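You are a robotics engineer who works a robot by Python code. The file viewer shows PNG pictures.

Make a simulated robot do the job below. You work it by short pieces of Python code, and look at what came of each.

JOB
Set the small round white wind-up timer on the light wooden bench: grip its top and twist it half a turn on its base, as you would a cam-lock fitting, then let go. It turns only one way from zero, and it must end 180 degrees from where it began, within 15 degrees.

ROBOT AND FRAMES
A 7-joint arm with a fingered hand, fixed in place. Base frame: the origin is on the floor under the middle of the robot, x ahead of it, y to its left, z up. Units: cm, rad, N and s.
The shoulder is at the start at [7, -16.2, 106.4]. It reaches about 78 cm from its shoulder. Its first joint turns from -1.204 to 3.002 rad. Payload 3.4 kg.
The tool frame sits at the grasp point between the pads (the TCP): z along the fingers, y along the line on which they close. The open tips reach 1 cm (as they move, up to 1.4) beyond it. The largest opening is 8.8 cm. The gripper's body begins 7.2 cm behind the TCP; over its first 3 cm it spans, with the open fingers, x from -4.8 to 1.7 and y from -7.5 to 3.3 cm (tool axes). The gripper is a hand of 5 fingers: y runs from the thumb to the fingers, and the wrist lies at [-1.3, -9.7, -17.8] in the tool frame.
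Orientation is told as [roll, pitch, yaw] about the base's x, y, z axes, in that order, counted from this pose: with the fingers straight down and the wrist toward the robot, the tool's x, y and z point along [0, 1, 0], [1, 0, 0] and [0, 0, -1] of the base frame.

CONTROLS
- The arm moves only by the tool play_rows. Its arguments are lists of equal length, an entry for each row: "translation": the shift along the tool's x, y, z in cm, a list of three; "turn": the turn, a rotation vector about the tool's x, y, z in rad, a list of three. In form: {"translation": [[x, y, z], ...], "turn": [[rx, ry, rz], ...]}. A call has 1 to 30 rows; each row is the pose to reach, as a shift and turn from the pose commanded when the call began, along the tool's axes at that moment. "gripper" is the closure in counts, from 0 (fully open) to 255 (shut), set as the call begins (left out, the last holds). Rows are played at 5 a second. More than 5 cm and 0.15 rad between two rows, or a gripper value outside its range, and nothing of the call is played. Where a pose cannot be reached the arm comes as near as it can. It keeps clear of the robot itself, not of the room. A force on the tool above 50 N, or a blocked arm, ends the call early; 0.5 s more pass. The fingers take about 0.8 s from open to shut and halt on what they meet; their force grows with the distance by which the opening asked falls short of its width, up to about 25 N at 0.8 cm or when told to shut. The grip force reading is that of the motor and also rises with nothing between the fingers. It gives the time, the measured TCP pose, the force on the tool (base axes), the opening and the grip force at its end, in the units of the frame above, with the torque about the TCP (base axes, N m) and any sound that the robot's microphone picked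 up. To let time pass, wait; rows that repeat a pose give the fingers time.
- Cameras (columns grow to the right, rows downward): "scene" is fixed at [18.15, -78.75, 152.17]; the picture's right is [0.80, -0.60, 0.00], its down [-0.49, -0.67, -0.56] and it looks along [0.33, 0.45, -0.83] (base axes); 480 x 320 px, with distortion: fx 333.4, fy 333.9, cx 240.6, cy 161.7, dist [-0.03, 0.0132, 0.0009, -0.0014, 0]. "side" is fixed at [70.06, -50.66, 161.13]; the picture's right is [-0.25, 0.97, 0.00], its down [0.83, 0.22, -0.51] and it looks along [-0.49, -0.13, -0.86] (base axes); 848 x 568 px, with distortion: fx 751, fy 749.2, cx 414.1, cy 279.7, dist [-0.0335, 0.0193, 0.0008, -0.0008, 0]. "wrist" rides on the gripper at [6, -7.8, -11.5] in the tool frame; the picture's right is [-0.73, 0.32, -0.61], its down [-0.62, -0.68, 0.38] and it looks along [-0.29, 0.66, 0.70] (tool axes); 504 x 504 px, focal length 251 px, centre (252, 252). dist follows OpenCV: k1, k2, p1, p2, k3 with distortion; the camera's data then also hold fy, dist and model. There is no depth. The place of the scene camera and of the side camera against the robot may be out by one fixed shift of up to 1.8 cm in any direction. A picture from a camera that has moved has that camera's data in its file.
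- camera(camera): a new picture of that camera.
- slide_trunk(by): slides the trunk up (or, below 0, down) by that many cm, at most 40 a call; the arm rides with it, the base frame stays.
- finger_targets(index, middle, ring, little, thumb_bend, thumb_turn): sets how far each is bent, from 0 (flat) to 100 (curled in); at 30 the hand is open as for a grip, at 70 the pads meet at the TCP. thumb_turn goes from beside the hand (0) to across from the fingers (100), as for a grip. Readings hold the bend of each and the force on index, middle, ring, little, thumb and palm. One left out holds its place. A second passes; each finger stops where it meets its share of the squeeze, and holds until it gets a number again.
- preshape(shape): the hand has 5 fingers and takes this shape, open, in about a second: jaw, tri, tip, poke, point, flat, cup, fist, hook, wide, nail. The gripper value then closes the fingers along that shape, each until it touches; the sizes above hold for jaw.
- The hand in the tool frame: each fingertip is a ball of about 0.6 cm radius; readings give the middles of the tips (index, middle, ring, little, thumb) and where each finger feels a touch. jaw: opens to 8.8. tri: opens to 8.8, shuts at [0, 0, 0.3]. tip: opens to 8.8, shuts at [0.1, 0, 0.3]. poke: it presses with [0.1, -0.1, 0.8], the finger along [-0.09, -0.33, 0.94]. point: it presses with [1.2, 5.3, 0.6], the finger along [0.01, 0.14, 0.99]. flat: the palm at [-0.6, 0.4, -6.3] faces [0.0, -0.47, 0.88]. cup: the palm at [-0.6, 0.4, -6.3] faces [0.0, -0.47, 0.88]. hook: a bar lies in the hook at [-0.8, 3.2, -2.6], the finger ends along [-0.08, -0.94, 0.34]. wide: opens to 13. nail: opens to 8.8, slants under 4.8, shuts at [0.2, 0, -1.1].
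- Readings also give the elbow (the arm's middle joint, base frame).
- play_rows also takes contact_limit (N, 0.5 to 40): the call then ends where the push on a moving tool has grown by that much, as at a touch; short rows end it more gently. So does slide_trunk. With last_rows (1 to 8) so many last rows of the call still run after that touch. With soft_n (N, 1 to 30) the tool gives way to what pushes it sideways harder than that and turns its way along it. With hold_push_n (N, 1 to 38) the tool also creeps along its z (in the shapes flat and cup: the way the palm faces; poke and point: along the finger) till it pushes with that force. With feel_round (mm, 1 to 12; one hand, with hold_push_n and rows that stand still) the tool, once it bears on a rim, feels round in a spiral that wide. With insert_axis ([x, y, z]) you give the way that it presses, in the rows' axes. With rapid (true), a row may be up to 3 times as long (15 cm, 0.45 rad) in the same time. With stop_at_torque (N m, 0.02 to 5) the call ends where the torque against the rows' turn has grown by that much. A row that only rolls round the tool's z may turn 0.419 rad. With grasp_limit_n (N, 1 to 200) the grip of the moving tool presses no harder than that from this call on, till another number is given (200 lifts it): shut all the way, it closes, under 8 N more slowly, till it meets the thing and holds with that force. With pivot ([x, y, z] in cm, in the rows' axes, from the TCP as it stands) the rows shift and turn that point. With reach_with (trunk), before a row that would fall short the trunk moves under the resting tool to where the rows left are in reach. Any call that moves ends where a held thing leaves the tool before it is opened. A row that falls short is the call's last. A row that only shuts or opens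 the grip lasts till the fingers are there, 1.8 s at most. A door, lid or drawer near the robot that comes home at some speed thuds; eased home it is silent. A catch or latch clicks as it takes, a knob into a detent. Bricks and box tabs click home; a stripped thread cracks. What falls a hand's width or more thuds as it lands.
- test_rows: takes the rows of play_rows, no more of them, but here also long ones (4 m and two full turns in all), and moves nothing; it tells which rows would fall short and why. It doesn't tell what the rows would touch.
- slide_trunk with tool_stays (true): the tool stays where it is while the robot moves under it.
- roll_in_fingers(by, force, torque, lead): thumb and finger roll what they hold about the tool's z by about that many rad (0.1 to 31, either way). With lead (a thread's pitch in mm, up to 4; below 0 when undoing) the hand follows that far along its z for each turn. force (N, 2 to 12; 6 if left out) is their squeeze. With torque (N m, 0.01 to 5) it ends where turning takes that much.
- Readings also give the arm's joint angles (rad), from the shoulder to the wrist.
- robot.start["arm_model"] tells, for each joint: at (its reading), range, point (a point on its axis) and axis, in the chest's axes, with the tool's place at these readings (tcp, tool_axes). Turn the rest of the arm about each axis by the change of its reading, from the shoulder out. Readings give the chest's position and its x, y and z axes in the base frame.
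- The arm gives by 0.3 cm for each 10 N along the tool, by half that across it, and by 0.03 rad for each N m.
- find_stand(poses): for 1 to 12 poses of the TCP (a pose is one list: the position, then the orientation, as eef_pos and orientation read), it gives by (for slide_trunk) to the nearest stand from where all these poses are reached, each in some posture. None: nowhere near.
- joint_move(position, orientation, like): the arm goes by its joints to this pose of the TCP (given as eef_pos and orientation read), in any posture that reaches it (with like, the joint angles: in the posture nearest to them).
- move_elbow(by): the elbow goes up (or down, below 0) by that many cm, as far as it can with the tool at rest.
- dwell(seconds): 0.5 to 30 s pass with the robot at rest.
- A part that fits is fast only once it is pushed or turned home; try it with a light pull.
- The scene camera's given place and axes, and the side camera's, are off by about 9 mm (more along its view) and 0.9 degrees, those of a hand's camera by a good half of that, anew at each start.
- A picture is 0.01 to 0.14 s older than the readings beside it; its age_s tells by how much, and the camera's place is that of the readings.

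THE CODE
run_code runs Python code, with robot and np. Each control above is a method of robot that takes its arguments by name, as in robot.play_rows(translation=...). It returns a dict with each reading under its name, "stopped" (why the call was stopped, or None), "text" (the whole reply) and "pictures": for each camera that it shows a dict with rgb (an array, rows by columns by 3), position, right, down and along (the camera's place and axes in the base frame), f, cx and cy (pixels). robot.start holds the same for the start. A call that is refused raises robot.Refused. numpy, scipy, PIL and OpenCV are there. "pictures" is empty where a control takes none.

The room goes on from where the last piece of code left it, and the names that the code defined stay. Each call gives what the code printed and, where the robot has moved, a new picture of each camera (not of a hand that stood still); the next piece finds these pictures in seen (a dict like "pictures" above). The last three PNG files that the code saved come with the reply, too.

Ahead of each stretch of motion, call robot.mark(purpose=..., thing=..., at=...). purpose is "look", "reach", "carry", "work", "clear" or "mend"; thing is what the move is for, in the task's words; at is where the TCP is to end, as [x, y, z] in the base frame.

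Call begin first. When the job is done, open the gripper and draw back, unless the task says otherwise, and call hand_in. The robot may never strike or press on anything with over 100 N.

Request:
begin()

```text
The code runs in /workdir/runs/start0.
t: 0.0
eef_pos: [51.86, -17.67, 101.04]
orientation: [-0.002, -0.001, 0.0]
ft_force: [-0.6, -1.1, 0.1]
moment: [0.0, 0.0, 0.0]
width: 8.77
gripper_force: 0.0
shape: jaw
bend: [30.0, 30.0, 30.0, 30.0, 30.0, 97.0]
finger forces: [0.0, 0.0, 0.0, 0.0, 0.0, 0.1]
fingertips: [[0.49, 4.92, 0.25], [-0.85, 5.01, 0.3], [-2.26, 4.99, 0.09], [-3.63, 4.84, -1.61], [0.03, -5.01, 0.07]]
joint angles: [1.913, 0.925, -1.571, 1.927, -1.829, 1.412, -2.119]
elbow: [26.63, -39.52, 113.17]
trunk travel left (down, up): [-55.0, 39.0]
chest position: [0.01, -0.29, 106.46]
chest axes: [[1.0, 0.0002, -0.0007], [-0.0002, 1.0, 0.0018], [0.0007, -0.0018, 1.0]]
at 0 s; pictures: scene, wrist, side
```

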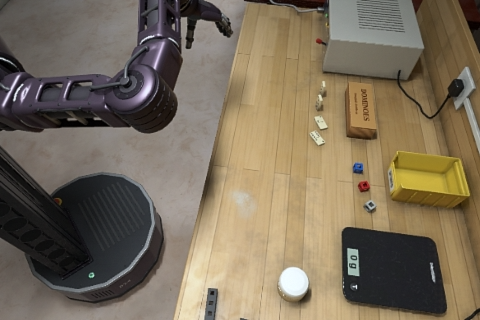

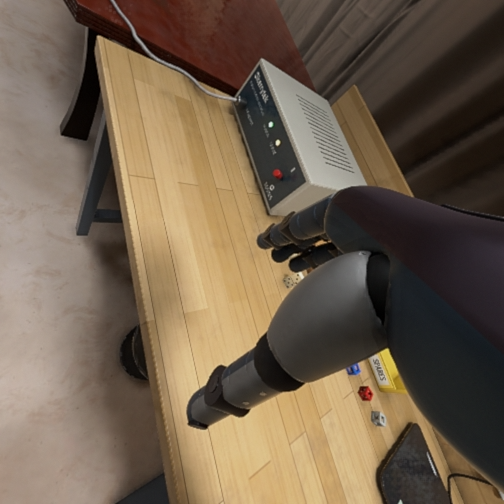

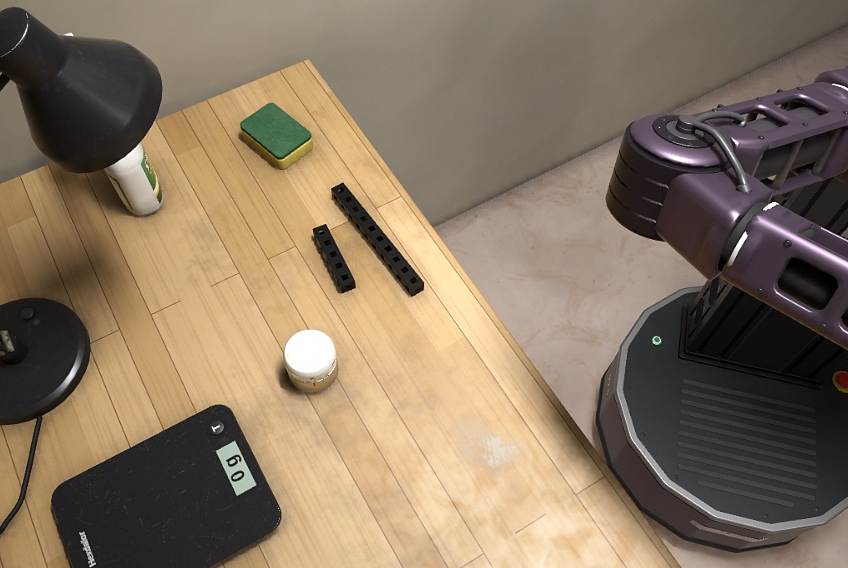

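```python
import cv2, json
from PIL import Image
st=robot.start
print(st.keys())
for k,v in st['pictures'].items():
    print(k,{a:(b if a!='rgb' else b.shape) for a,b in v.items()})
print(st['arm_model'])
P=st['pictures']
def crop(img,cx,cy,r,s,name):
    c=img[max(cy-r,0):cy+r,max(cx-r,0):cx+r]
    c=cv2.resize(c,None,fx=s,fy=s,interpolation=cv2.INTER_CUBIC)
    Image.fromarray(c).save(name)
crop(P['side']['rgb'],311,360,45,10,'a.png')
crop(P['scene']['rgb'],293,284,30,14,'b.png')
```

```text
dict_keys(['stopped', 'text', 't', 'eef_pos', 'orientation', 'ft_force', 'moment', 'width', 'gripper_force', 'shape', 'bend', 'finger forces', 'fingertips', 'joint angles', 'elbow', 'trunk travel left (down, up)', 'chest position', 'chest axes', 'pictures', 'arm_model'])
scene {'position': array([ 18.15, -78.75, 152.17]), 'right': array([ 0.8035, -0.5953,  0.    ]), 'down': array([-0.4949, -0.668 , -0.5558]), 'along': array([ 0.3309,  0.4466, -0.8313]), 'f': 333.4, 'cx': 240.6, 'cy': 161.7, 'fy': 333.9, 'dist': array([-0.03  ,  0.0132,  0.0009, -0.0014,  0.    ]), 'model': 'radial', 'age_s': 0.03, 'rgb': (320, 480, 3)}
wrist {'position': array([ 44.08, -11.69, 112.67]), 'right': array([ 0.3229, -0.7262,  0.607 ]), 'down': array([-0.6816, -0.6233, -0.3834]), 'along': array([ 0.6567, -0.2899, -0.6961]), 'f': 250.9, 'cx': 252.0, 'cy': 252.0, 'age_s': 0.038, 'rgb': (504, 504, 3)}
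side {'position': array([ 70.06, -50.66, 161.13]), 'right': array([-0.2538,  0.9673,  0.    ]), 'down': array([ 0.8325,  0.2184, -0.5091]), 'along': array([-0.4925, -0.1292, -0.8607]), 'f': 751.0, 'cx': 414.1, 'cy': 279.7, 'fy': 749.2, 'dist': array([-0.0335,  0.0193,  0.0008, -0.0008,  0.    ]), 'model': 'radial', 'age_s': 0.028, 'rgb': (568, 848, 3)}
{'at': [1.91358, 0.92468, -1.5701, 1.92702, -1.82893, 1.41127, -2.11831], 'range': [[-1.15192, 2.96706], [-0.40143, 2.56563], [-2.56563, 2.56563], [0.03491, 2.51327], [-2.86234, 2.86234], [-1.41372, 1.41372], [-3.00197, 3.00197]], 'point': [[6.92, -9.31, 0.02], [6.92, -15.97, 0.03], [12.18, -23.37, 1.93], [26.58, -38.91, 7.11], [33.07, -33.4, 9.43], [42.07, -18.43, 12.63], [45.38, -18.45, 8.24]], 'axis': [[0.0, -1.0, 0.0018], [0.3368, -0.0017, -0.9416], [0.5669, -0.7981, 0.2042], [-0.3373, 0.0013, 0.9414], [0.5068, 0.843, 0.1804], [-0.681, 0.5198, -0.5159], [0.6024, -0.003, -0.7982]], 'slides': [False, False, False, False, False, False, False], 'tcp': [51.77, -17.24, -5.15], 'tool_axes': [[0.0011, 1.0, -0.0029], [1.0, -0.0011, 0.0008], [0.0008, -0.0029, -1.0]]}
at 0 s; pictures: a.png, b.png
```

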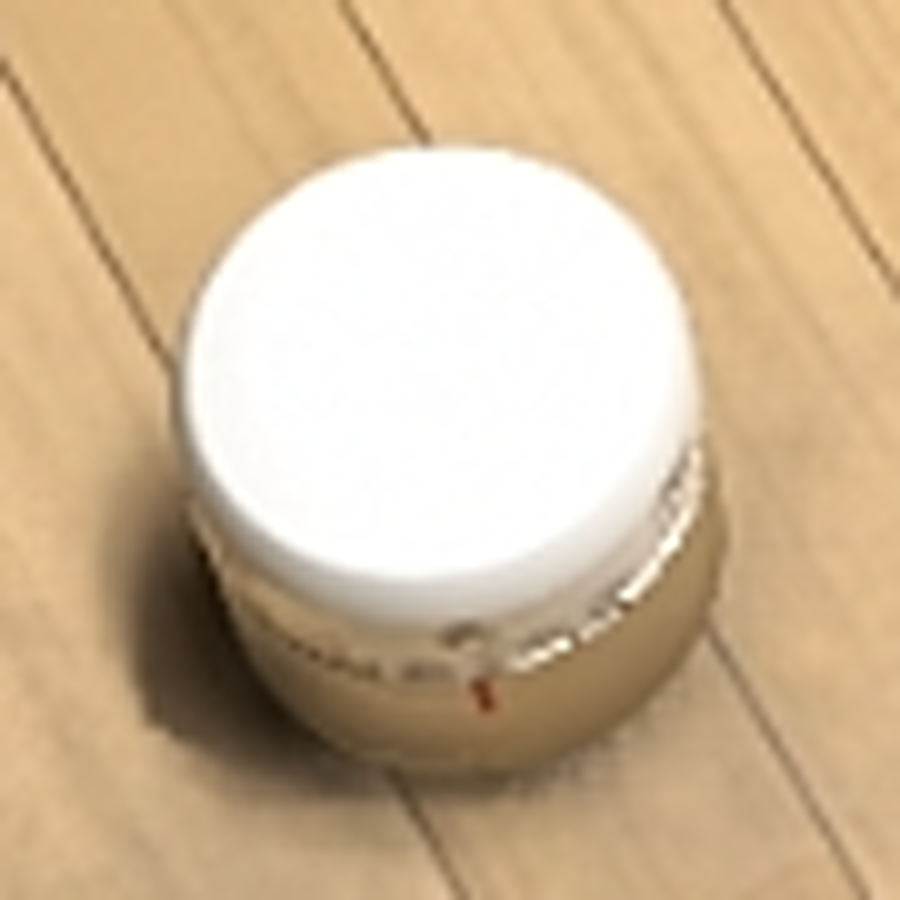

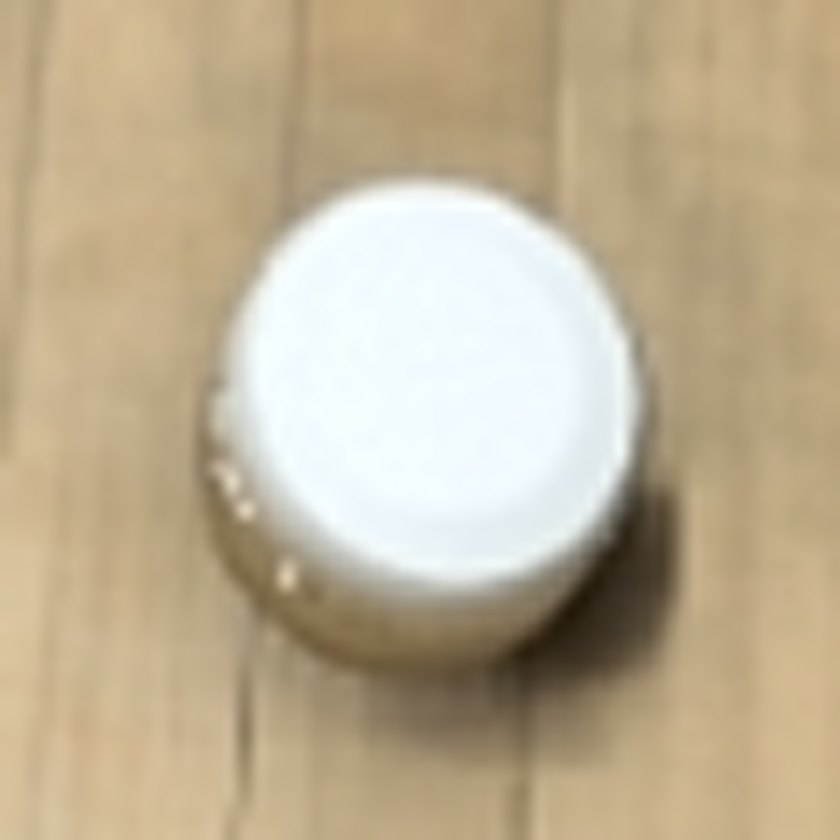

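```python
def ray(c,u,v):
    K=np.array([[c['f'],0,c['cx']],[0,c.get('fy',c['f']),c['cy']],[0,0,1.]])
    d=np.array(c.get('dist',np.zeros(5)),float)
    x,y=cv2.undistortPoints(np.array([[[u,v]]],float),K,d)[0,0]
    r=x*np.array(c['right'])+y*np.array(c['down'])+np.array(c['along'])
    return np.array(c['position'],float),r/np.linalg.norm(r)
def proj(c,p):
    p=np.atleast_2d(p)-np.array(c['position'])
    q=np.stack([p@c['right'],p@c['down'],p@c['along']],1)
    K=np.array([[c['f'],0,c['cx']],[0,c.get('fy',c['f']),c['cy']],[0,0,1.]])
    d=np.array(c.get('dist',np.zeros(5)),float)
    return cv2.projectPoints(q,np.zeros(3),np.zeros(3),K,d)[0][:,0]
def tri(rs):
    A=np.zeros((3,3));b=np.zeros(3)
    for o,r in rs:
        M=np.eye(3)-np.outer(r,r);A+=M;b+=M@o
    p=np.linalg.solve(A,b)
    return p,[np.linalg.norm(np.cross(p-o,r)) for o,r in rs]
def onz(c,u,v,z):
    o,r=ray(c,u,v);return o+r*(z-o[2])/r[2]
print('top',tri([ray(P['side'],310,351.5),ray(P['scene'],294.0,281.1)]))
print('scale T btn',tri([ray(P['side'],217,428),ray(P['scene'],354,287)]))
print('scale disp',tri([ray(P['side'],236,468),ray(P['scene'],353,262)]))
print('beam end',tri([ray(P['side'],417,288),ray(P['scene'],213,290)]))
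print('red die',tri([ray(P['wrist'],366,393),ray(P['scene'],363.5,186)]))
print('blue',tri([ray(P['wrist'],353,369),ray(P['scene'],358,168)]))
print('grey',tri([ray(P['wrist'],379,418),ray(P['scene'],370,206)]))
print('red btn',tri([ray(P['wrist'],277,174),ray(P['scene'],319,41)]))
for k,s in (('scene',3),('side',2),('wrist',2)):
    Image.fromarray(cv2.resize(P[k]['rgb'],None,fx=s,fy=s,interpolation=cv2.INTER_CUBIC)).save(k+'.png')
```

```text
top (array([ 37.34423831, -71.42953935,  82.53111179]), [np.float64(0.20089178722589124), np.float64(0.20089178722588574)])
scale T btn (array([ 47.73150821, -79.58759101,  78.95893361]), [np.float64(0.16143130809185302), np.float64(0.1614313080918466)])
scale disp (array([ 51.51482629, -75.76711382,  78.97145157]), [np.float64(0.1721366151372338), np.float64(0.17213661513725217)])
beam end (array([ 23.51492871, -62.16857399,  78.20333626]), [np.float64(0.32516802790004146), np.float64(0.3251680279000607)])
red die (array([ 67.23483531, -63.9094048 ,  78.81185058]), [np.float64(0.6403494545023619), np.float64(0.6403494545023861)])
blue (array([ 70.23988639, -59.35434679,  78.63483381]), [np.float64(0.6845751763740023), np.float64(0.6845751763739726)])
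grey (array([ 64.27106317, -68.64416149,  78.82305767]), [np.float64(0.6449335325332469), np.float64(0.6449335325332579)])
red btn (array([ 92.40174874, -20.63228105,  85.25648981]), [np.float64(0.2617419613295771), np.float64(0.2617419613295976)])
at 0 s; pictures: scene.png, side.png, wrist.png
```

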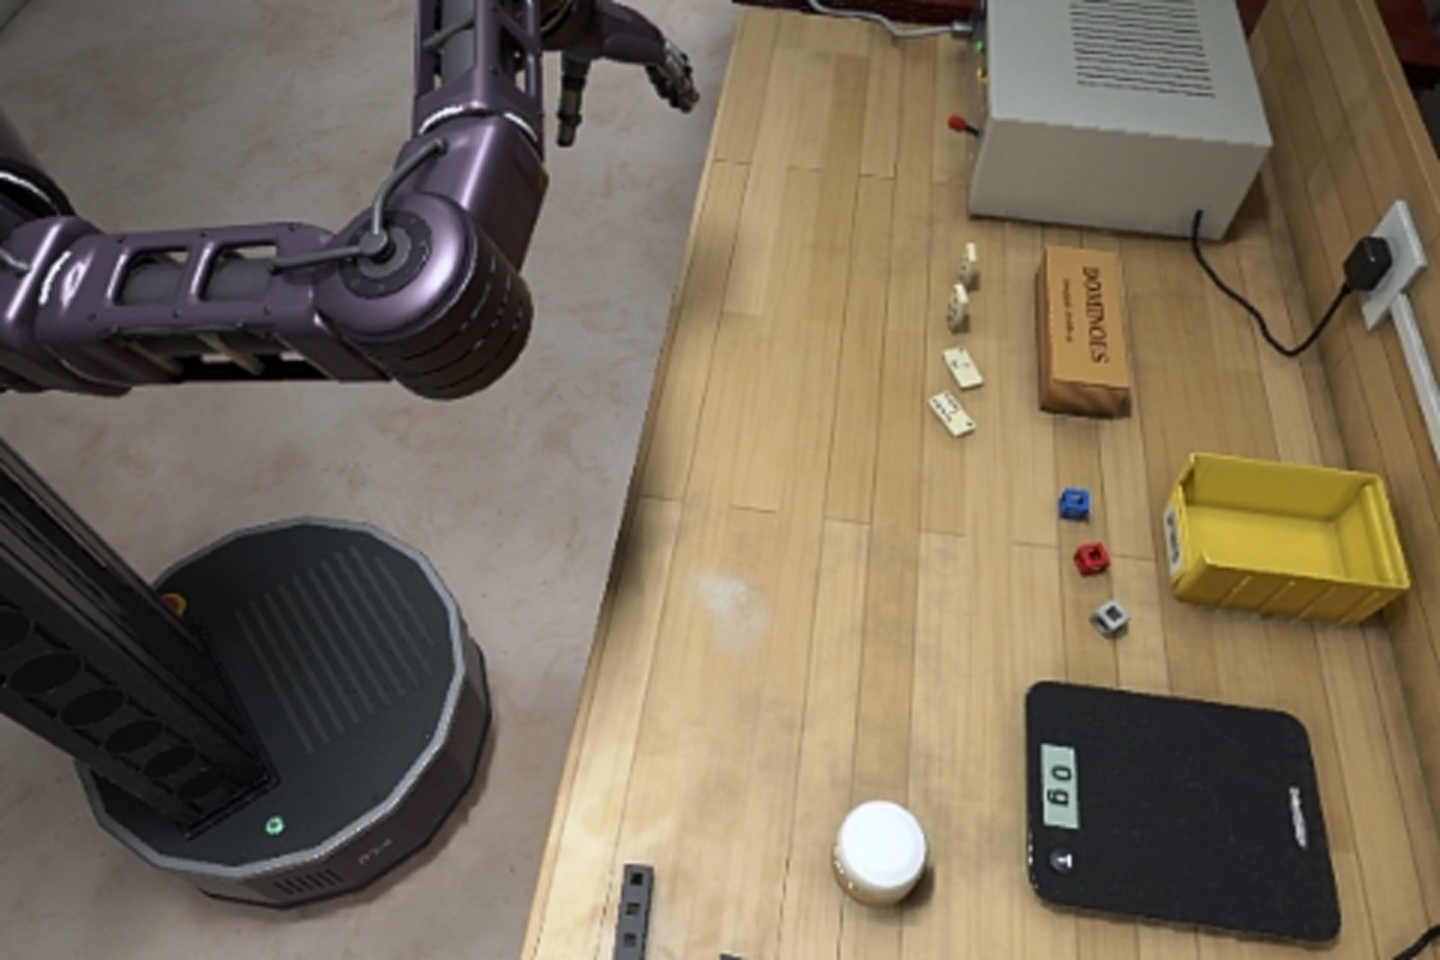

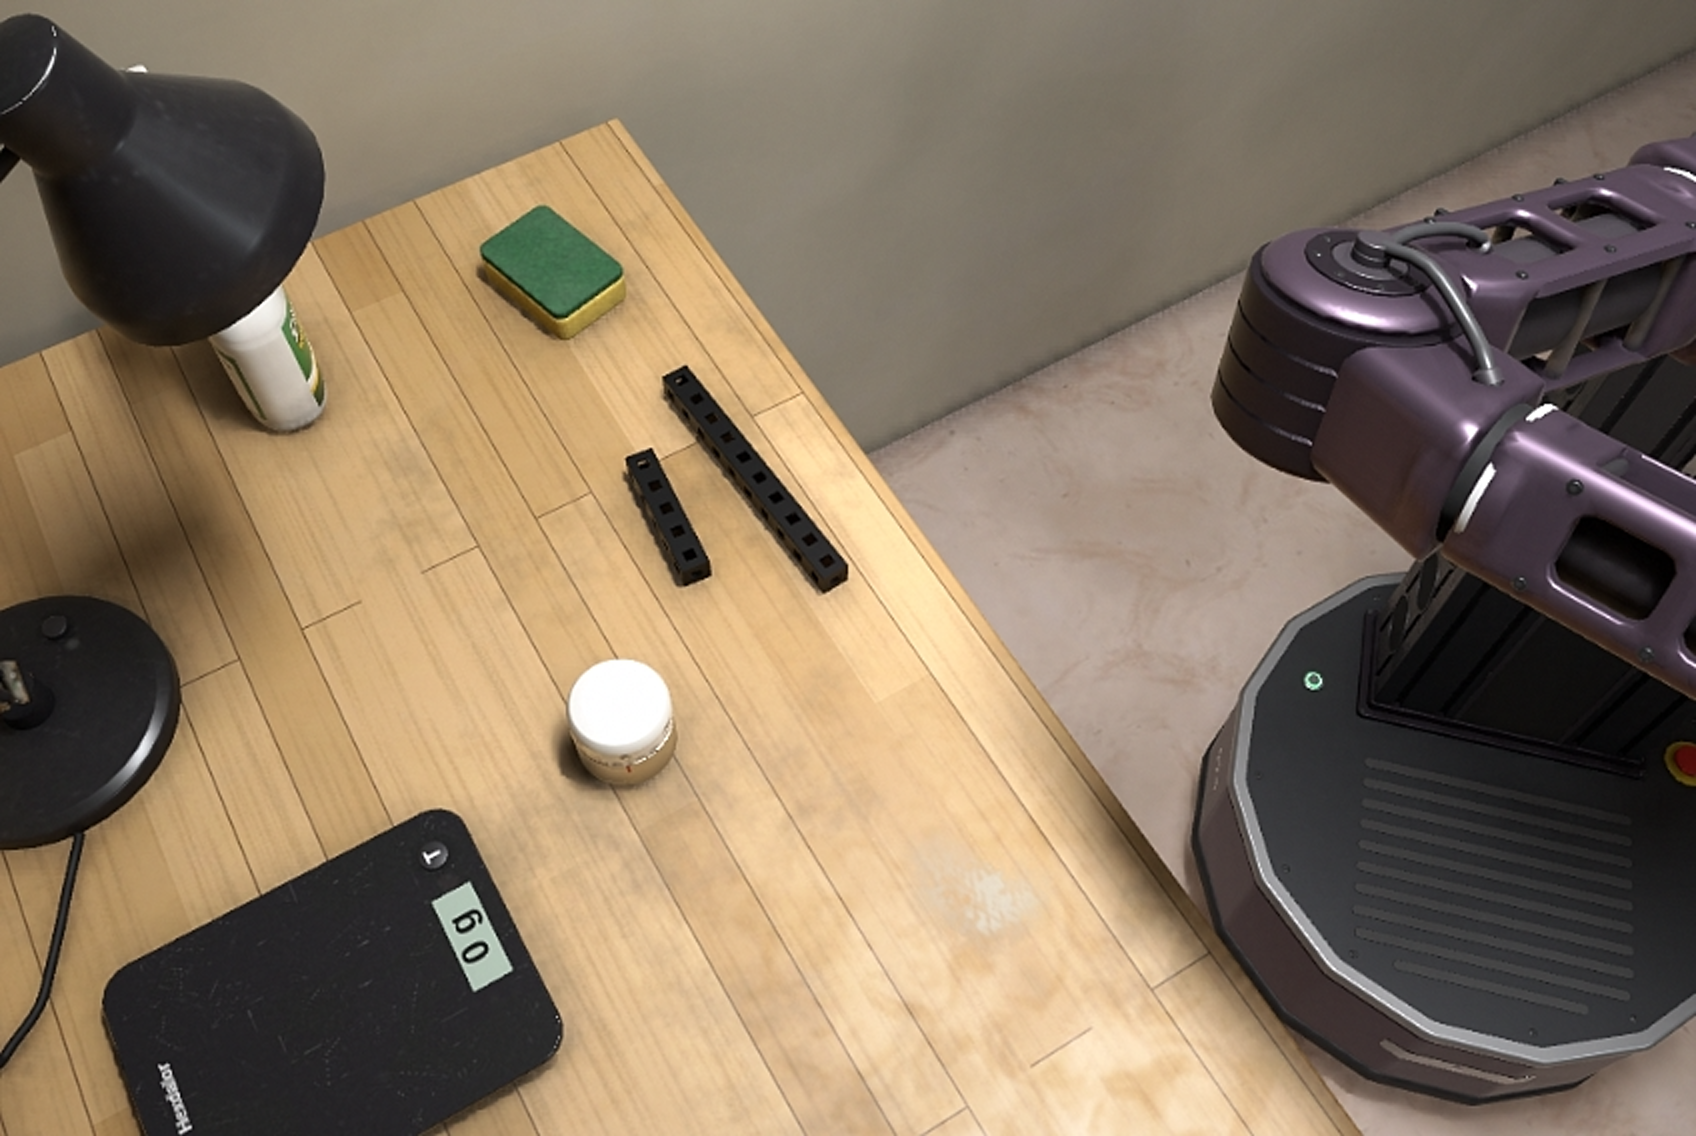

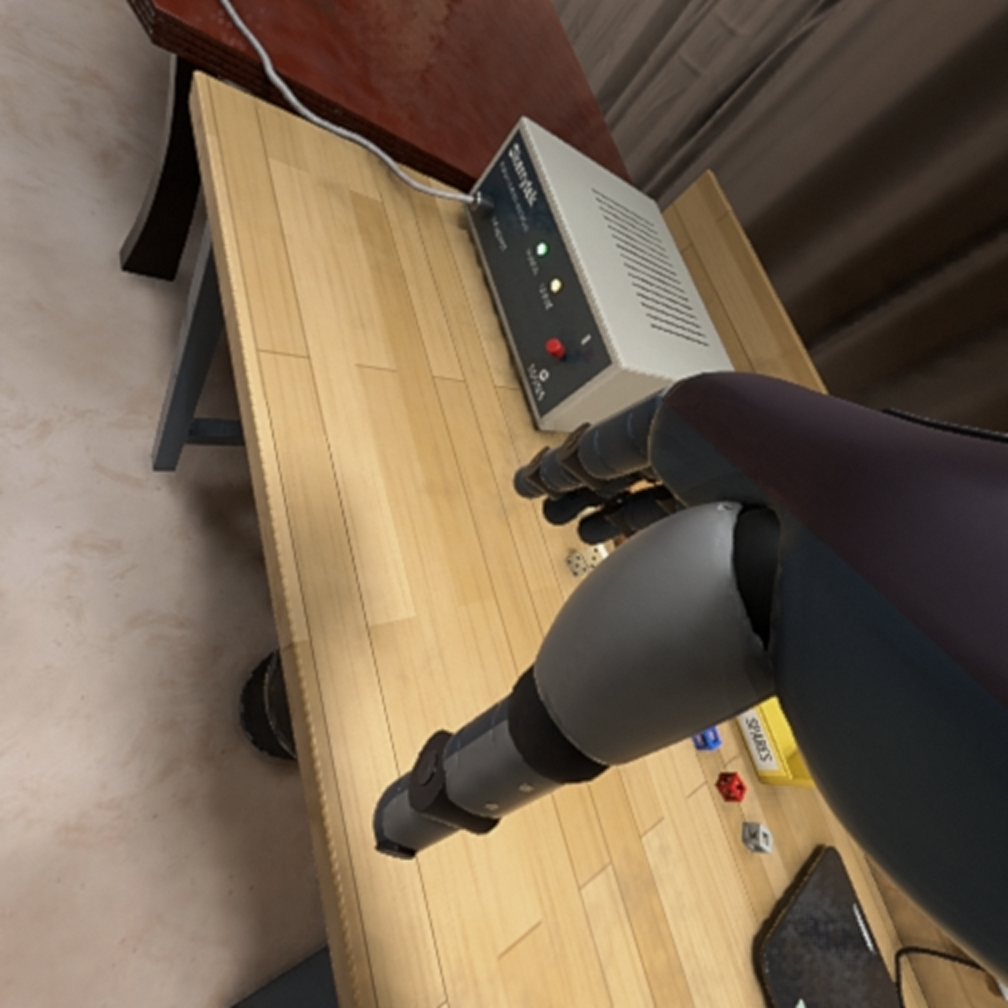

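```python
from scipy.spatial.transform import Rotation as Rot
R0=np.array([[0,1,0],[1,0,0],[0,0,-1.]]).T
def Rof(o): return Rot.from_euler('xyz',o).as_matrix()@R0
Rs=Rof(st['orientation']); ps=np.array(st['eef_pos'])
tips=ps+np.array(st['fingertips'])@Rs.T
print(proj(P['scene'],tips), proj(P['wrist'],tips))
print('elbow',proj(P['scene'],st['elbow']),proj(P['side'],st['elbow']))
s=10
im=cv2.resize(P['scene']['rgb'][0:70,170:250],None,fx=s,fy=s,interpolation=cv2.INTER_CUBIC)
im=(255*(im/255.)**0.6).astype(np.uint8)
for u,v in proj(P['scene'],tips): cv2.circle(im,(int((u-170+.5)*s),int((v+.5)*s)),5,(255,0,0),-1)
Image.fromarray(im).save('a.png')
c=P['side']['rgb'][325:398,278:346].astype(float)
c=cv2.resize(c,None,fx=14,fy=14,interpolation=cv2.INTER_LANCZOS4)
g=c.mean(2); g=g-cv2.GaussianBlur(g,(0,0),30)
Image.fromarray(np.clip(128+g*3.5,0,255).astype(np.uint8)).save('b.png')
im=cv2.resize(P['wrist']['rgb'],None,fx=2,fy=2,interpolation=cv2.INTER_CUBIC)
for u,v in proj(P['wrist'],tips): cv2.circle(im,(int((u+.5)*2),int((v+.5)*2)),4,(255,0,0),-1)
Image.fromarray(im).save('c.png')
for yaw in np.radians([0,-10,-20,-30,-60,-90,-100,-110,-120]):
    print(round(np.degrees(yaw)),robot.find_stand(poses=[[37.3,-71.4,81.0,0,0,float(yaw)]])['text'])
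```

```text
[[218.08659641  34.83611108]
 [221.44398161  37.53043125]
 [224.59936841  39.66730223]
 [227.06868991  36.68319814]
 [184.80835196  50.42058913]] [[264.12313518 242.61163789]
 [276.88842022 253.49141912]
 [291.75889917 264.22000422]
 [321.21541758 269.02865332]
 [211.45220162 387.37249957]]
elbow [[136.30816662 106.66364838]] [[679.9306977  166.53562638]]
0 by: None
-10 by: None
-20 by: None
-30 by: None
-60 by: -10.0
-90 by: -10.0
-100 by: None
-110 by: None
-120 by: None
at 0 s; pictures: scene, wrist, side, a.png, b.png, c.png
```

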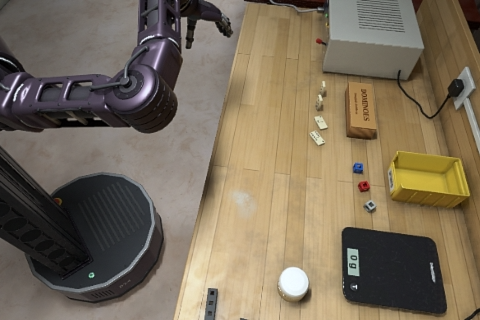

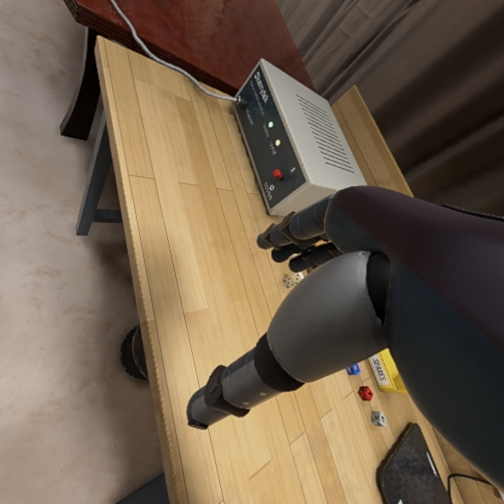

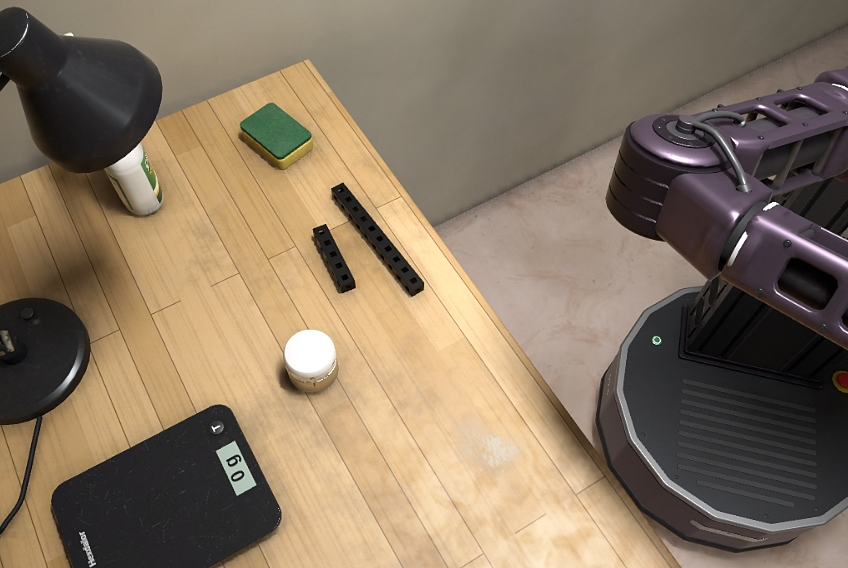

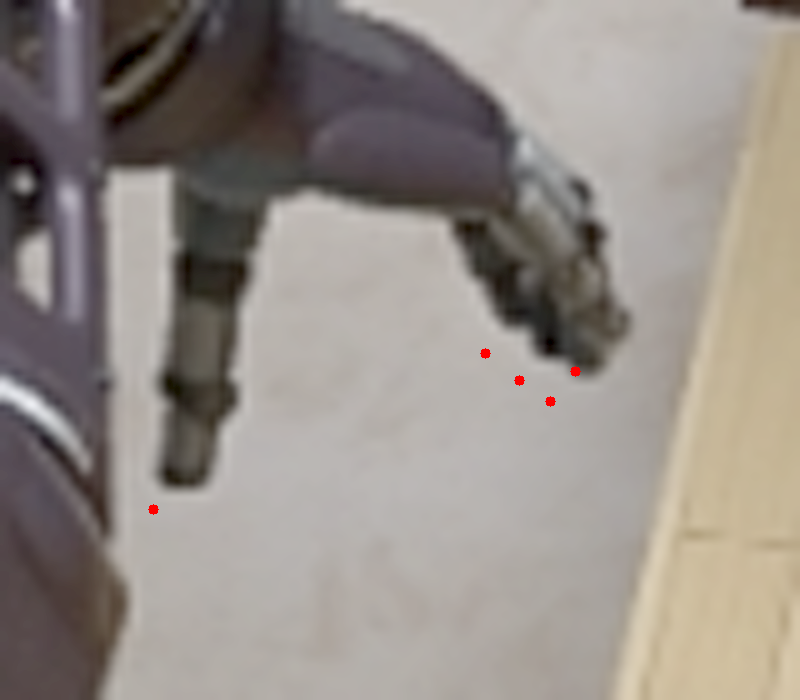

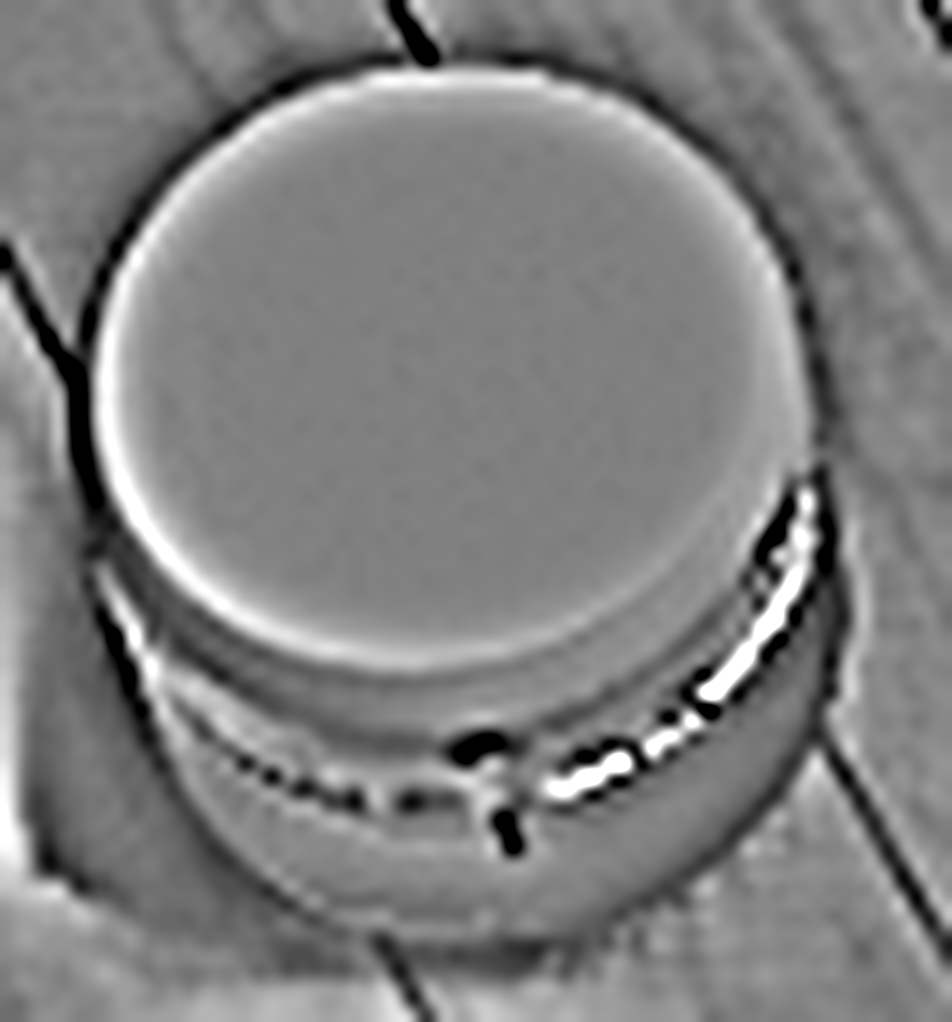

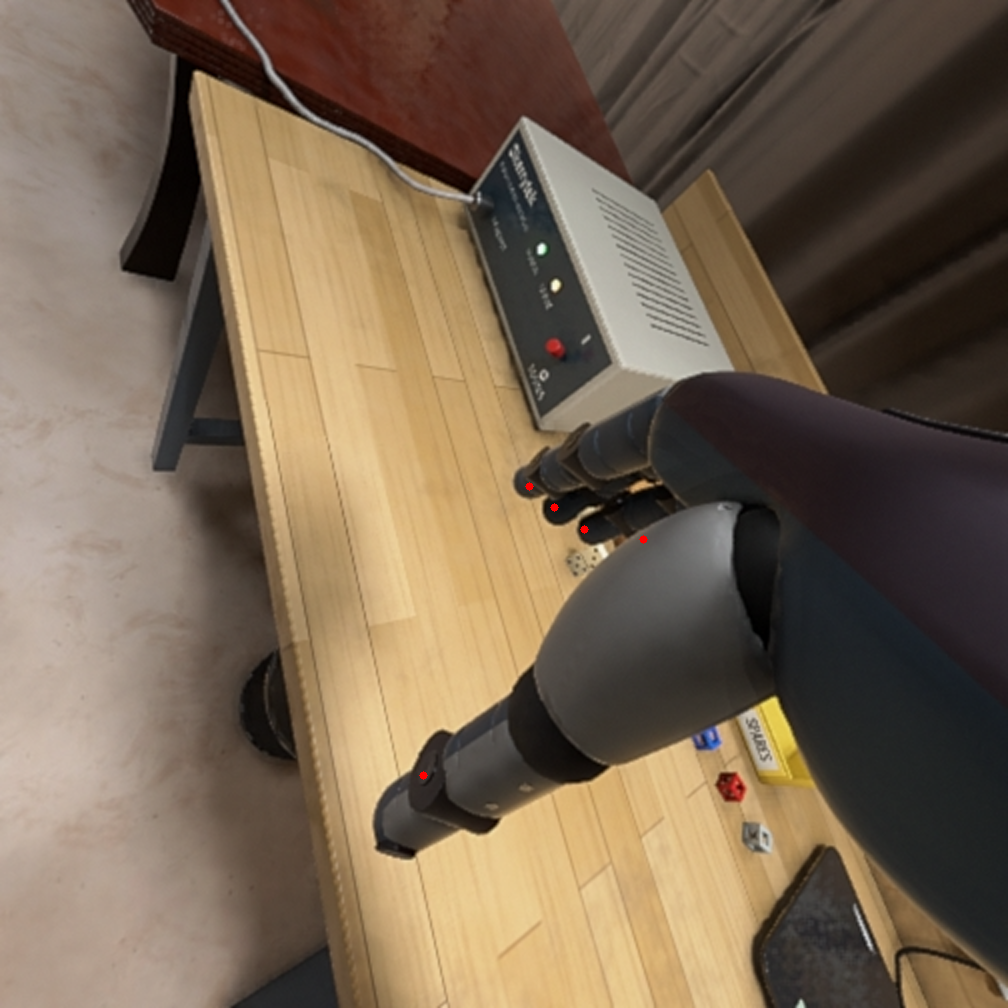

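```python
am=st['arm_model']
q0=np.array(am['at']);pts=np.array(am['point']);axs=np.array(am['axis']);axs/=np.linalg.norm(axs,axis=1)[:,None]
def fk(q,chest=None,cax=None):
    R=np.eye(3);t=np.zeros(3);J=[]
    for i in range(7):
        J.append(R@pts[i]+t)
        Ri=Rot.from_rotvec(axs[i]*(q[i]-q0[i])).as_matrix()
        t=t+R@(pts[i]-Ri@pts[i]);R=R@Ri
    p=R@np.array(am['tcp'])+t; Rt=R@np.array(am['tool_axes']).T
    return p,Rt,np.array(J)
for q4 in [0.035,0.2,0.3,0.4,0.5,0.6,0.8,1.0]:
    q=q0.copy();q[3]=q4;p,Rt,J=fk(q);print(q4,np.linalg.norm(J[5]-J[1]).round(2))
W=np.array([-1.3,-9.7,-17.8])
def wd(p,o,sz=98.5):
    w=np.array(p)+Rof(o)@W
    return np.linalg.norm(w-np.array([6.95,-16.25,sz]))
for y in range(-30,-50,-3):
    o=[0,0,np.radians(y)];print(y,wd([37.3,-71.4,81],o).round(2),robot.find_stand(poses=[[37.3,-71.4,81.0]+[float(a) for a in o]])['text'])
for y in range(-90,-104,-3):
    o=[0,0,np.radians(y)];print(y,wd([37.3,-71.4,81],o).round(2),robot.find_stand(poses=[[37.3,-71.4,81.0]+[float(a) for a in o]])['text'])
def rows(pc,Rc,poses):
    T=[(Rc.T@(np.array(p)-pc)).tolist() for p,R in poses]
    U=[Rot.from_matrix(Rc.T@R).as_rotvec().tolist() for p,R in poses]
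    return dict(translation=T,turn=U)
poses=[([37.3,-71.4,89],Rof([0,0,np.radians(y)])) for y in [-60,-40,-35,-30,-25,-20,-15,-40,-60,-80,-95,-100,-105,-110,-115,-120]]
r=robot.test_rows(**rows(ps,Rs,poses));print(r)
```

```text
0.035 57.1
0.2 57.3
0.3 57.23
0.4 57.01
0.5 56.66
0.6 56.17
0.8 54.76
1.0 52.81
-30 55.66 by: None
-33 55.31 by: None
-36 54.98 by: None
-39 54.68 by: None
-42 54.39 by: None
-45 54.14 by: -10.0
-48 53.91 by: -10.0
-90 53.94 by: -10.0
-93 54.17 by: -10.0
-96 54.43 by: None
-99 54.71 by: None
-102 55.02 by: None
{'stopped': None, 'text': 'would fall short: row 2, 3, 4, 5, 6, 7, 8 (row 2: joint 7 at its end (1 is at the shoulder); short by 0.2 cm and 0.07 rad; another posture of the arm reaches the last pose; with reach_with the robot looks for a place from which the rows are in reach)\nfingertips at the last pose, as now bent (base frame): [[35.2, -75.7, 88.8], [33.9, -75.1, 88.7], [32.7, -74.4, 89.0], [31.7, -73.6, 90.6], [39.7, -66.9, 88.9]]', 'would fall short': 'row 2, 3, 4, 5, 6, 7, 8 (row 2: joint 7 at its end (1 is at the shoulder); short by 0.2 cm and 0.07 rad; another posture of the arm reaches the last pose; with reach_with the robot looks for a place from which the rows are in reach)', 'fingertips at the last pose, as now bent (base frame)': [[35.2, -75.7, 88.8], [33.9, -75.1, 88.7], [32.7, -74.4, 89.0], [31.7, -73.6, 90.6], [39.7, -66.9, 88.9]], 'pictures': {}}
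at 0 s; pictures: scene, wrist, side
```

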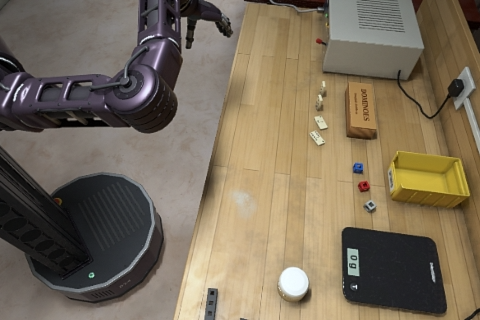

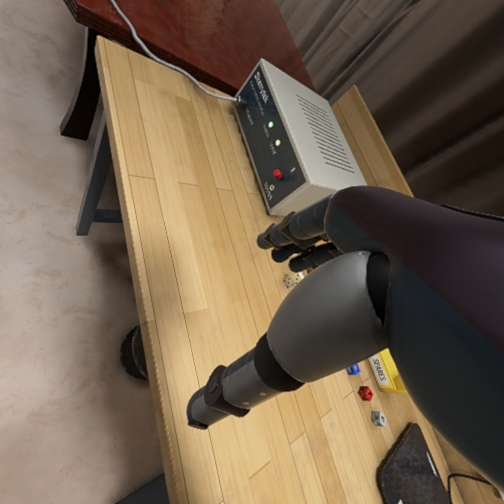

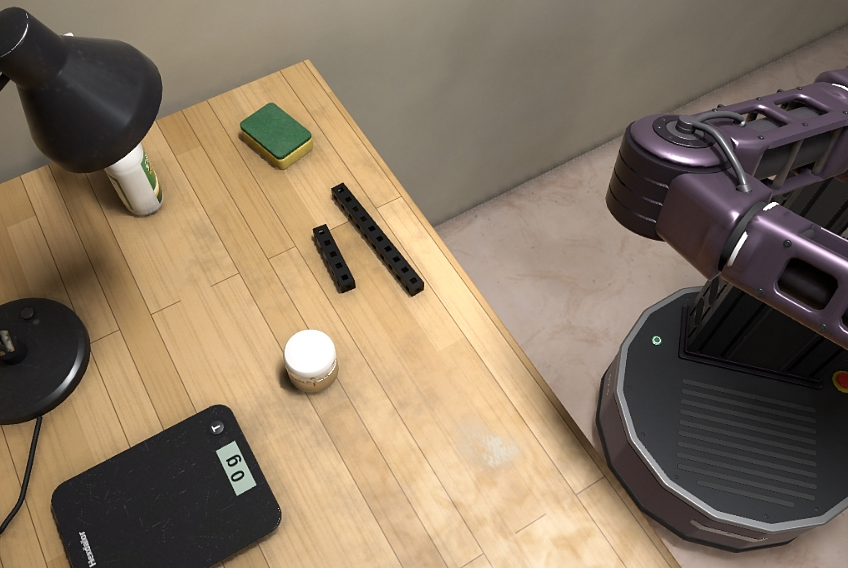

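```python
def Ry(deg): return Rof([0,0,np.radians(deg)])
def ease(n): 
    s=np.arange(1,n+1)/n; return 0.5-0.5*np.cos(np.pi*s)
pc,Rc=ps.copy(),Rs.copy()
goal=np.array([36.6,-70.8,90.0])
path=[(pc+(goal-pc)*s,Ry(-50*s)) for s in ease(21)]
print(robot.test_rows(**rows(pc,Rc,path))['text'])
g=np.array([37.0,-71.2,81.0])
ext=[(goal,Ry(-50)),(g,Ry(-50))]+[(g,Ry(y)) for y in [-70,-90,-110,-115,-90,-70,-50,-48,-46]]
print(robot.test_rows(**rows(pc,Rc,[path[10]]+ext))['text'])
```

```text
every row is in reach
fingertips at the last pose, as now bent (base frame): [[40.0, -74.0, 89.8], [39.0, -75.0, 89.7], [38.0, -75.9, 90.0], [36.8, -76.6, 91.6], [33.3, -66.8, 89.9]]
every row is in reach
fingertips at the last pose, as now bent (base frame): [[40.7, -74.2, 80.8], [39.7, -75.2, 80.7], [38.7, -76.2, 81.0], [37.7, -76.9, 82.6], [33.4, -67.4, 80.9]]
at 0 s; pictures: scene, wrist, side
```

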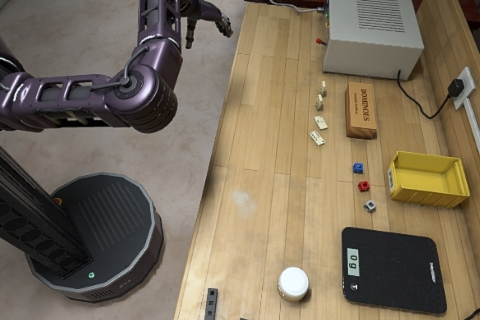

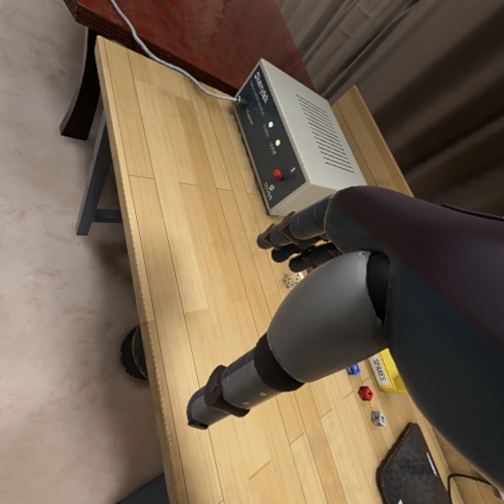

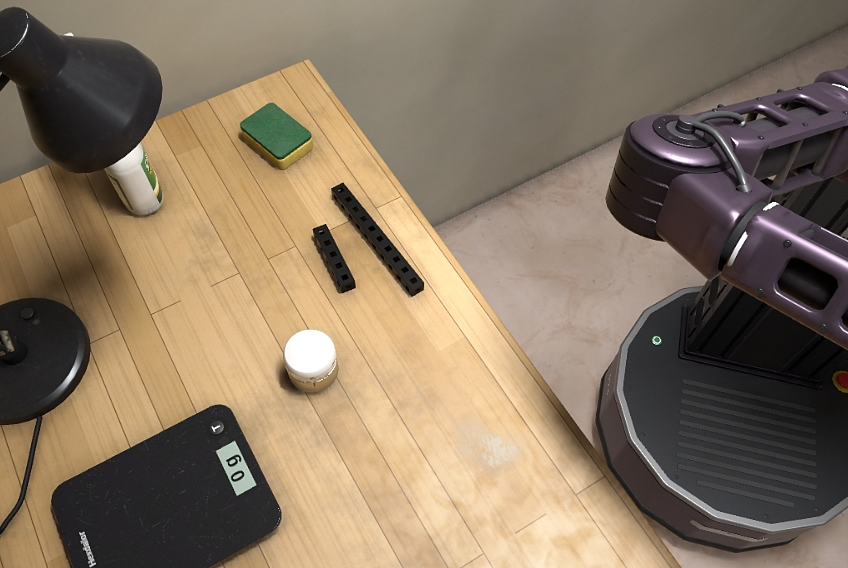

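```python
robot.mark(purpose="reach",thing="top of the white wind-up timer",at=goal.tolist())
r=robot.preshape(shape="tri");print(r['text'])
r=robot.play_rows(**rows(pc,Rc,path));print(r['text'])
pc,Rc=path[-1]
r1=r
```

```text
t: 0.9
eef_pos: [51.86, -17.73, 101.15]
orientation: [0.0, 0.001, -0.001]
ft_force: [0.3, -0.6, -0.5]
moment: [0.01, -0.01, 0.0]
width: 8.65
gripper_force: 0.0
shape: tri
bend: [31.0, 30.0, 92.0, 93.0, 30.0, 97.0]
finger forces: [0.0, 0.1, 0.0, 0.0, 0.0, 0.1]
fingertips: [[0.7, 4.85, 0.2], [-0.69, 5.01, 0.24], [-2.12, -0.64, -4.24], [-3.07, -0.76, -4.78], [0.03, -5.01, 0.07]]
joint angles: [1.915, 0.925, -1.569, 1.925, -1.827, 1.412, -2.121]
elbow: [27.07, -39.11, 113.66]
trunk travel left (down, up): [-55.0, 39.0]
chest position: [0.01, -0.29, 106.46]
chest axes: [[1.0, 0.0, -0.0007], [0.0, 1.0, 0.0019], [0.0007, -0.0019, 1.0]]
t: 6.2
eef_pos: [36.62, -70.65, 89.97]
orientation: [0.002, 0.005, -0.877]
ft_force: [0.3, 0.3, 0.8]
moment: [0.0, -0.03, -0.01]
width: 8.65
gripper_force: 0.2
shape: tri
bend: [31.0, 30.0, 95.0, 96.0, 30.0, 97.0]
finger forces: [0.1, 0.1, 0.0, 0.1, 0.0, 0.1]
fingertips: [[0.7, 4.85, 0.2], [-0.69, 5.01, 0.24], [-2.1, -0.63, -4.66], [-3.1, -0.64, -5.23], [0.03, -5.01, 0.07]]
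joint angles: [1.787, 1.592, -1.695, 1.011, -1.827, 1.035, -2.8]
elbow: [9.25, -47.16, 105.9]
joints allow a turn about the tool's z of: [1.222, 0.0]
trunk travel left (down, up): [-55.0, 39.0]
chest position: [-0.0, -0.29, 105.89]
chest axes: [[1.0, 0.0, 0.0], [0.0, 1.0, 0.003], [0.0, -0.003, 1.0]]
at 6 s; pictures: scene, wrist, side
```

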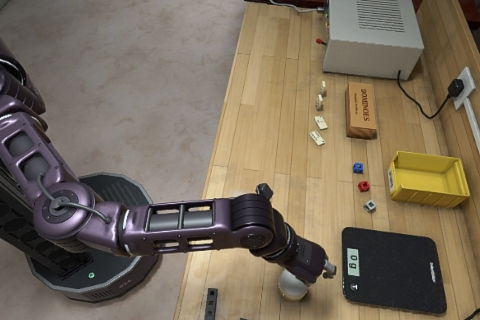

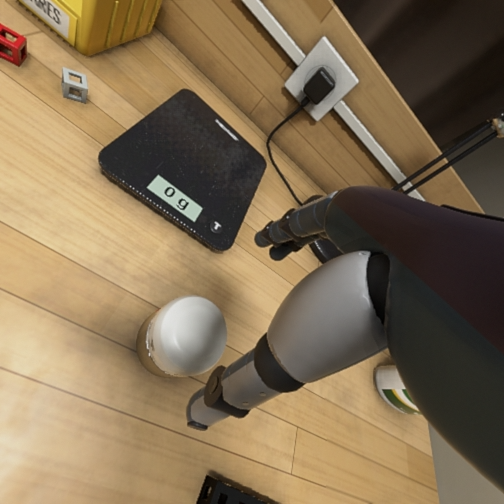

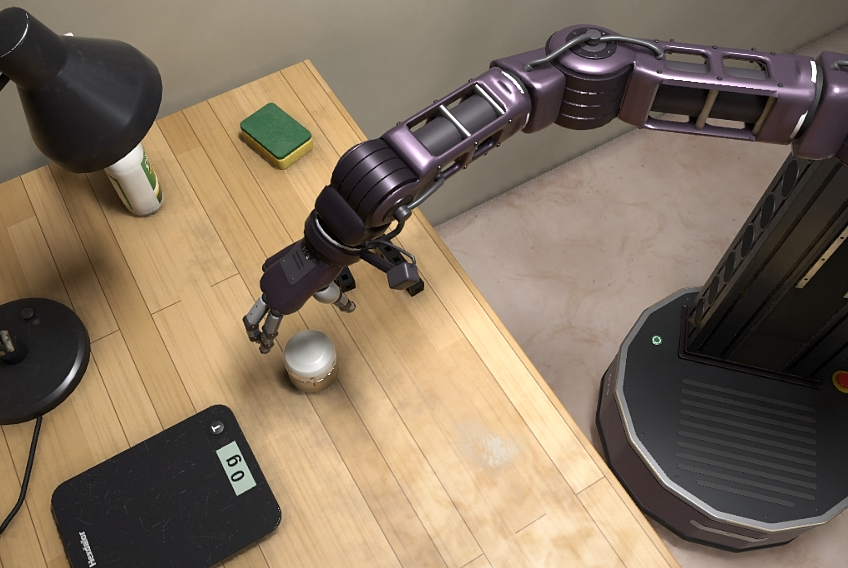

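```python
S1={k:dict(v) for k,v in seen.items()}
def tipsof(r): return np.array(r['eef_pos'])+np.array(r['fingertips'])@Rof(r['orientation']).T
T1=tipsof(r1)
def zoom(c,x0,y0,x1,y1,s,name,marks=None,gam=1.0):
    im=cv2.resize(c['rgb'][y0:y1,x0:x1],None,fx=s,fy=s,interpolation=cv2.INTER_CUBIC)
    im=np.ascontiguousarray((255*(im/255.)**gam).astype(np.uint8))
    if marks is not None:
        for u,v in marks: cv2.circle(im,(int((u-x0+.5)*s),int((v-y0+.5)*s)),3,(255,0,0),-1)
    Image.fromarray(im).save(name)
zoom(S1['wrist'],125,280,245,440,8,'a.png',proj(S1['wrist'],T1))
zoom(S1['side'],230,270,370,400,8,'b.png',proj(S1['side'],T1),0.8)
zoom(S1['scene'],265,240,350,310,12,'c.png',proj(S1['scene'],T1),0.8)
print(proj(S1['side'],T1),proj(S1['scene'],T1),proj(S1['wrist'],T1))
print({k:v for k,v in S1['wrist'].items() if k!='rgb'})
print('top',tri([ray(P['side'],310,351.5),ray(S1['wrist'],190,335)]))
print('T',tri([ray(P['side'],217,428),ray(S1['wrist'],216,226)]))
```

```text
[[272.35056158 340.73800673]
 [266.60313571 330.82935059]
 [305.52724292 277.63560449]
 [301.44868601 267.25715783]
 [356.00333559 300.34937501]] [[321.06396954 272.9458282 ]
 [321.04948514 280.71347067]
 [293.02548145 273.68052237]
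 [292.50387051 278.64402325]
 [268.15415335 263.71835847]] [[261.20908299 238.23789017]
 [274.95605563 249.11334393]
 [334.09265407 307.74741685]
 [357.7554574  317.12536766]
 [209.64335785 383.43596668]]
{'position': array([ 36.05, -60.96, 101.57]), 'right': array([-0.3498, -0.7156,  0.6046]), 'down': array([-0.916 ,  0.126 , -0.3808]), 'along': array([ 0.1964, -0.687 , -0.6995]), 'f': 250.9, 'cx': 252.0, 'cy': 252.0, 'age_s': 0.033}
top (array([ 35.4548417 , -72.76794779,  77.44404   ]), [np.float64(0.21453335171819815), np.float64(0.21453335171820298)])
T (array([ 47.25553287, -80.4549012 ,  77.10870646]), [np.float64(0.06565173595714587), np.float64(0.06565173595712652)])
at 6 s; pictures: a.png, b.png, c.png
```

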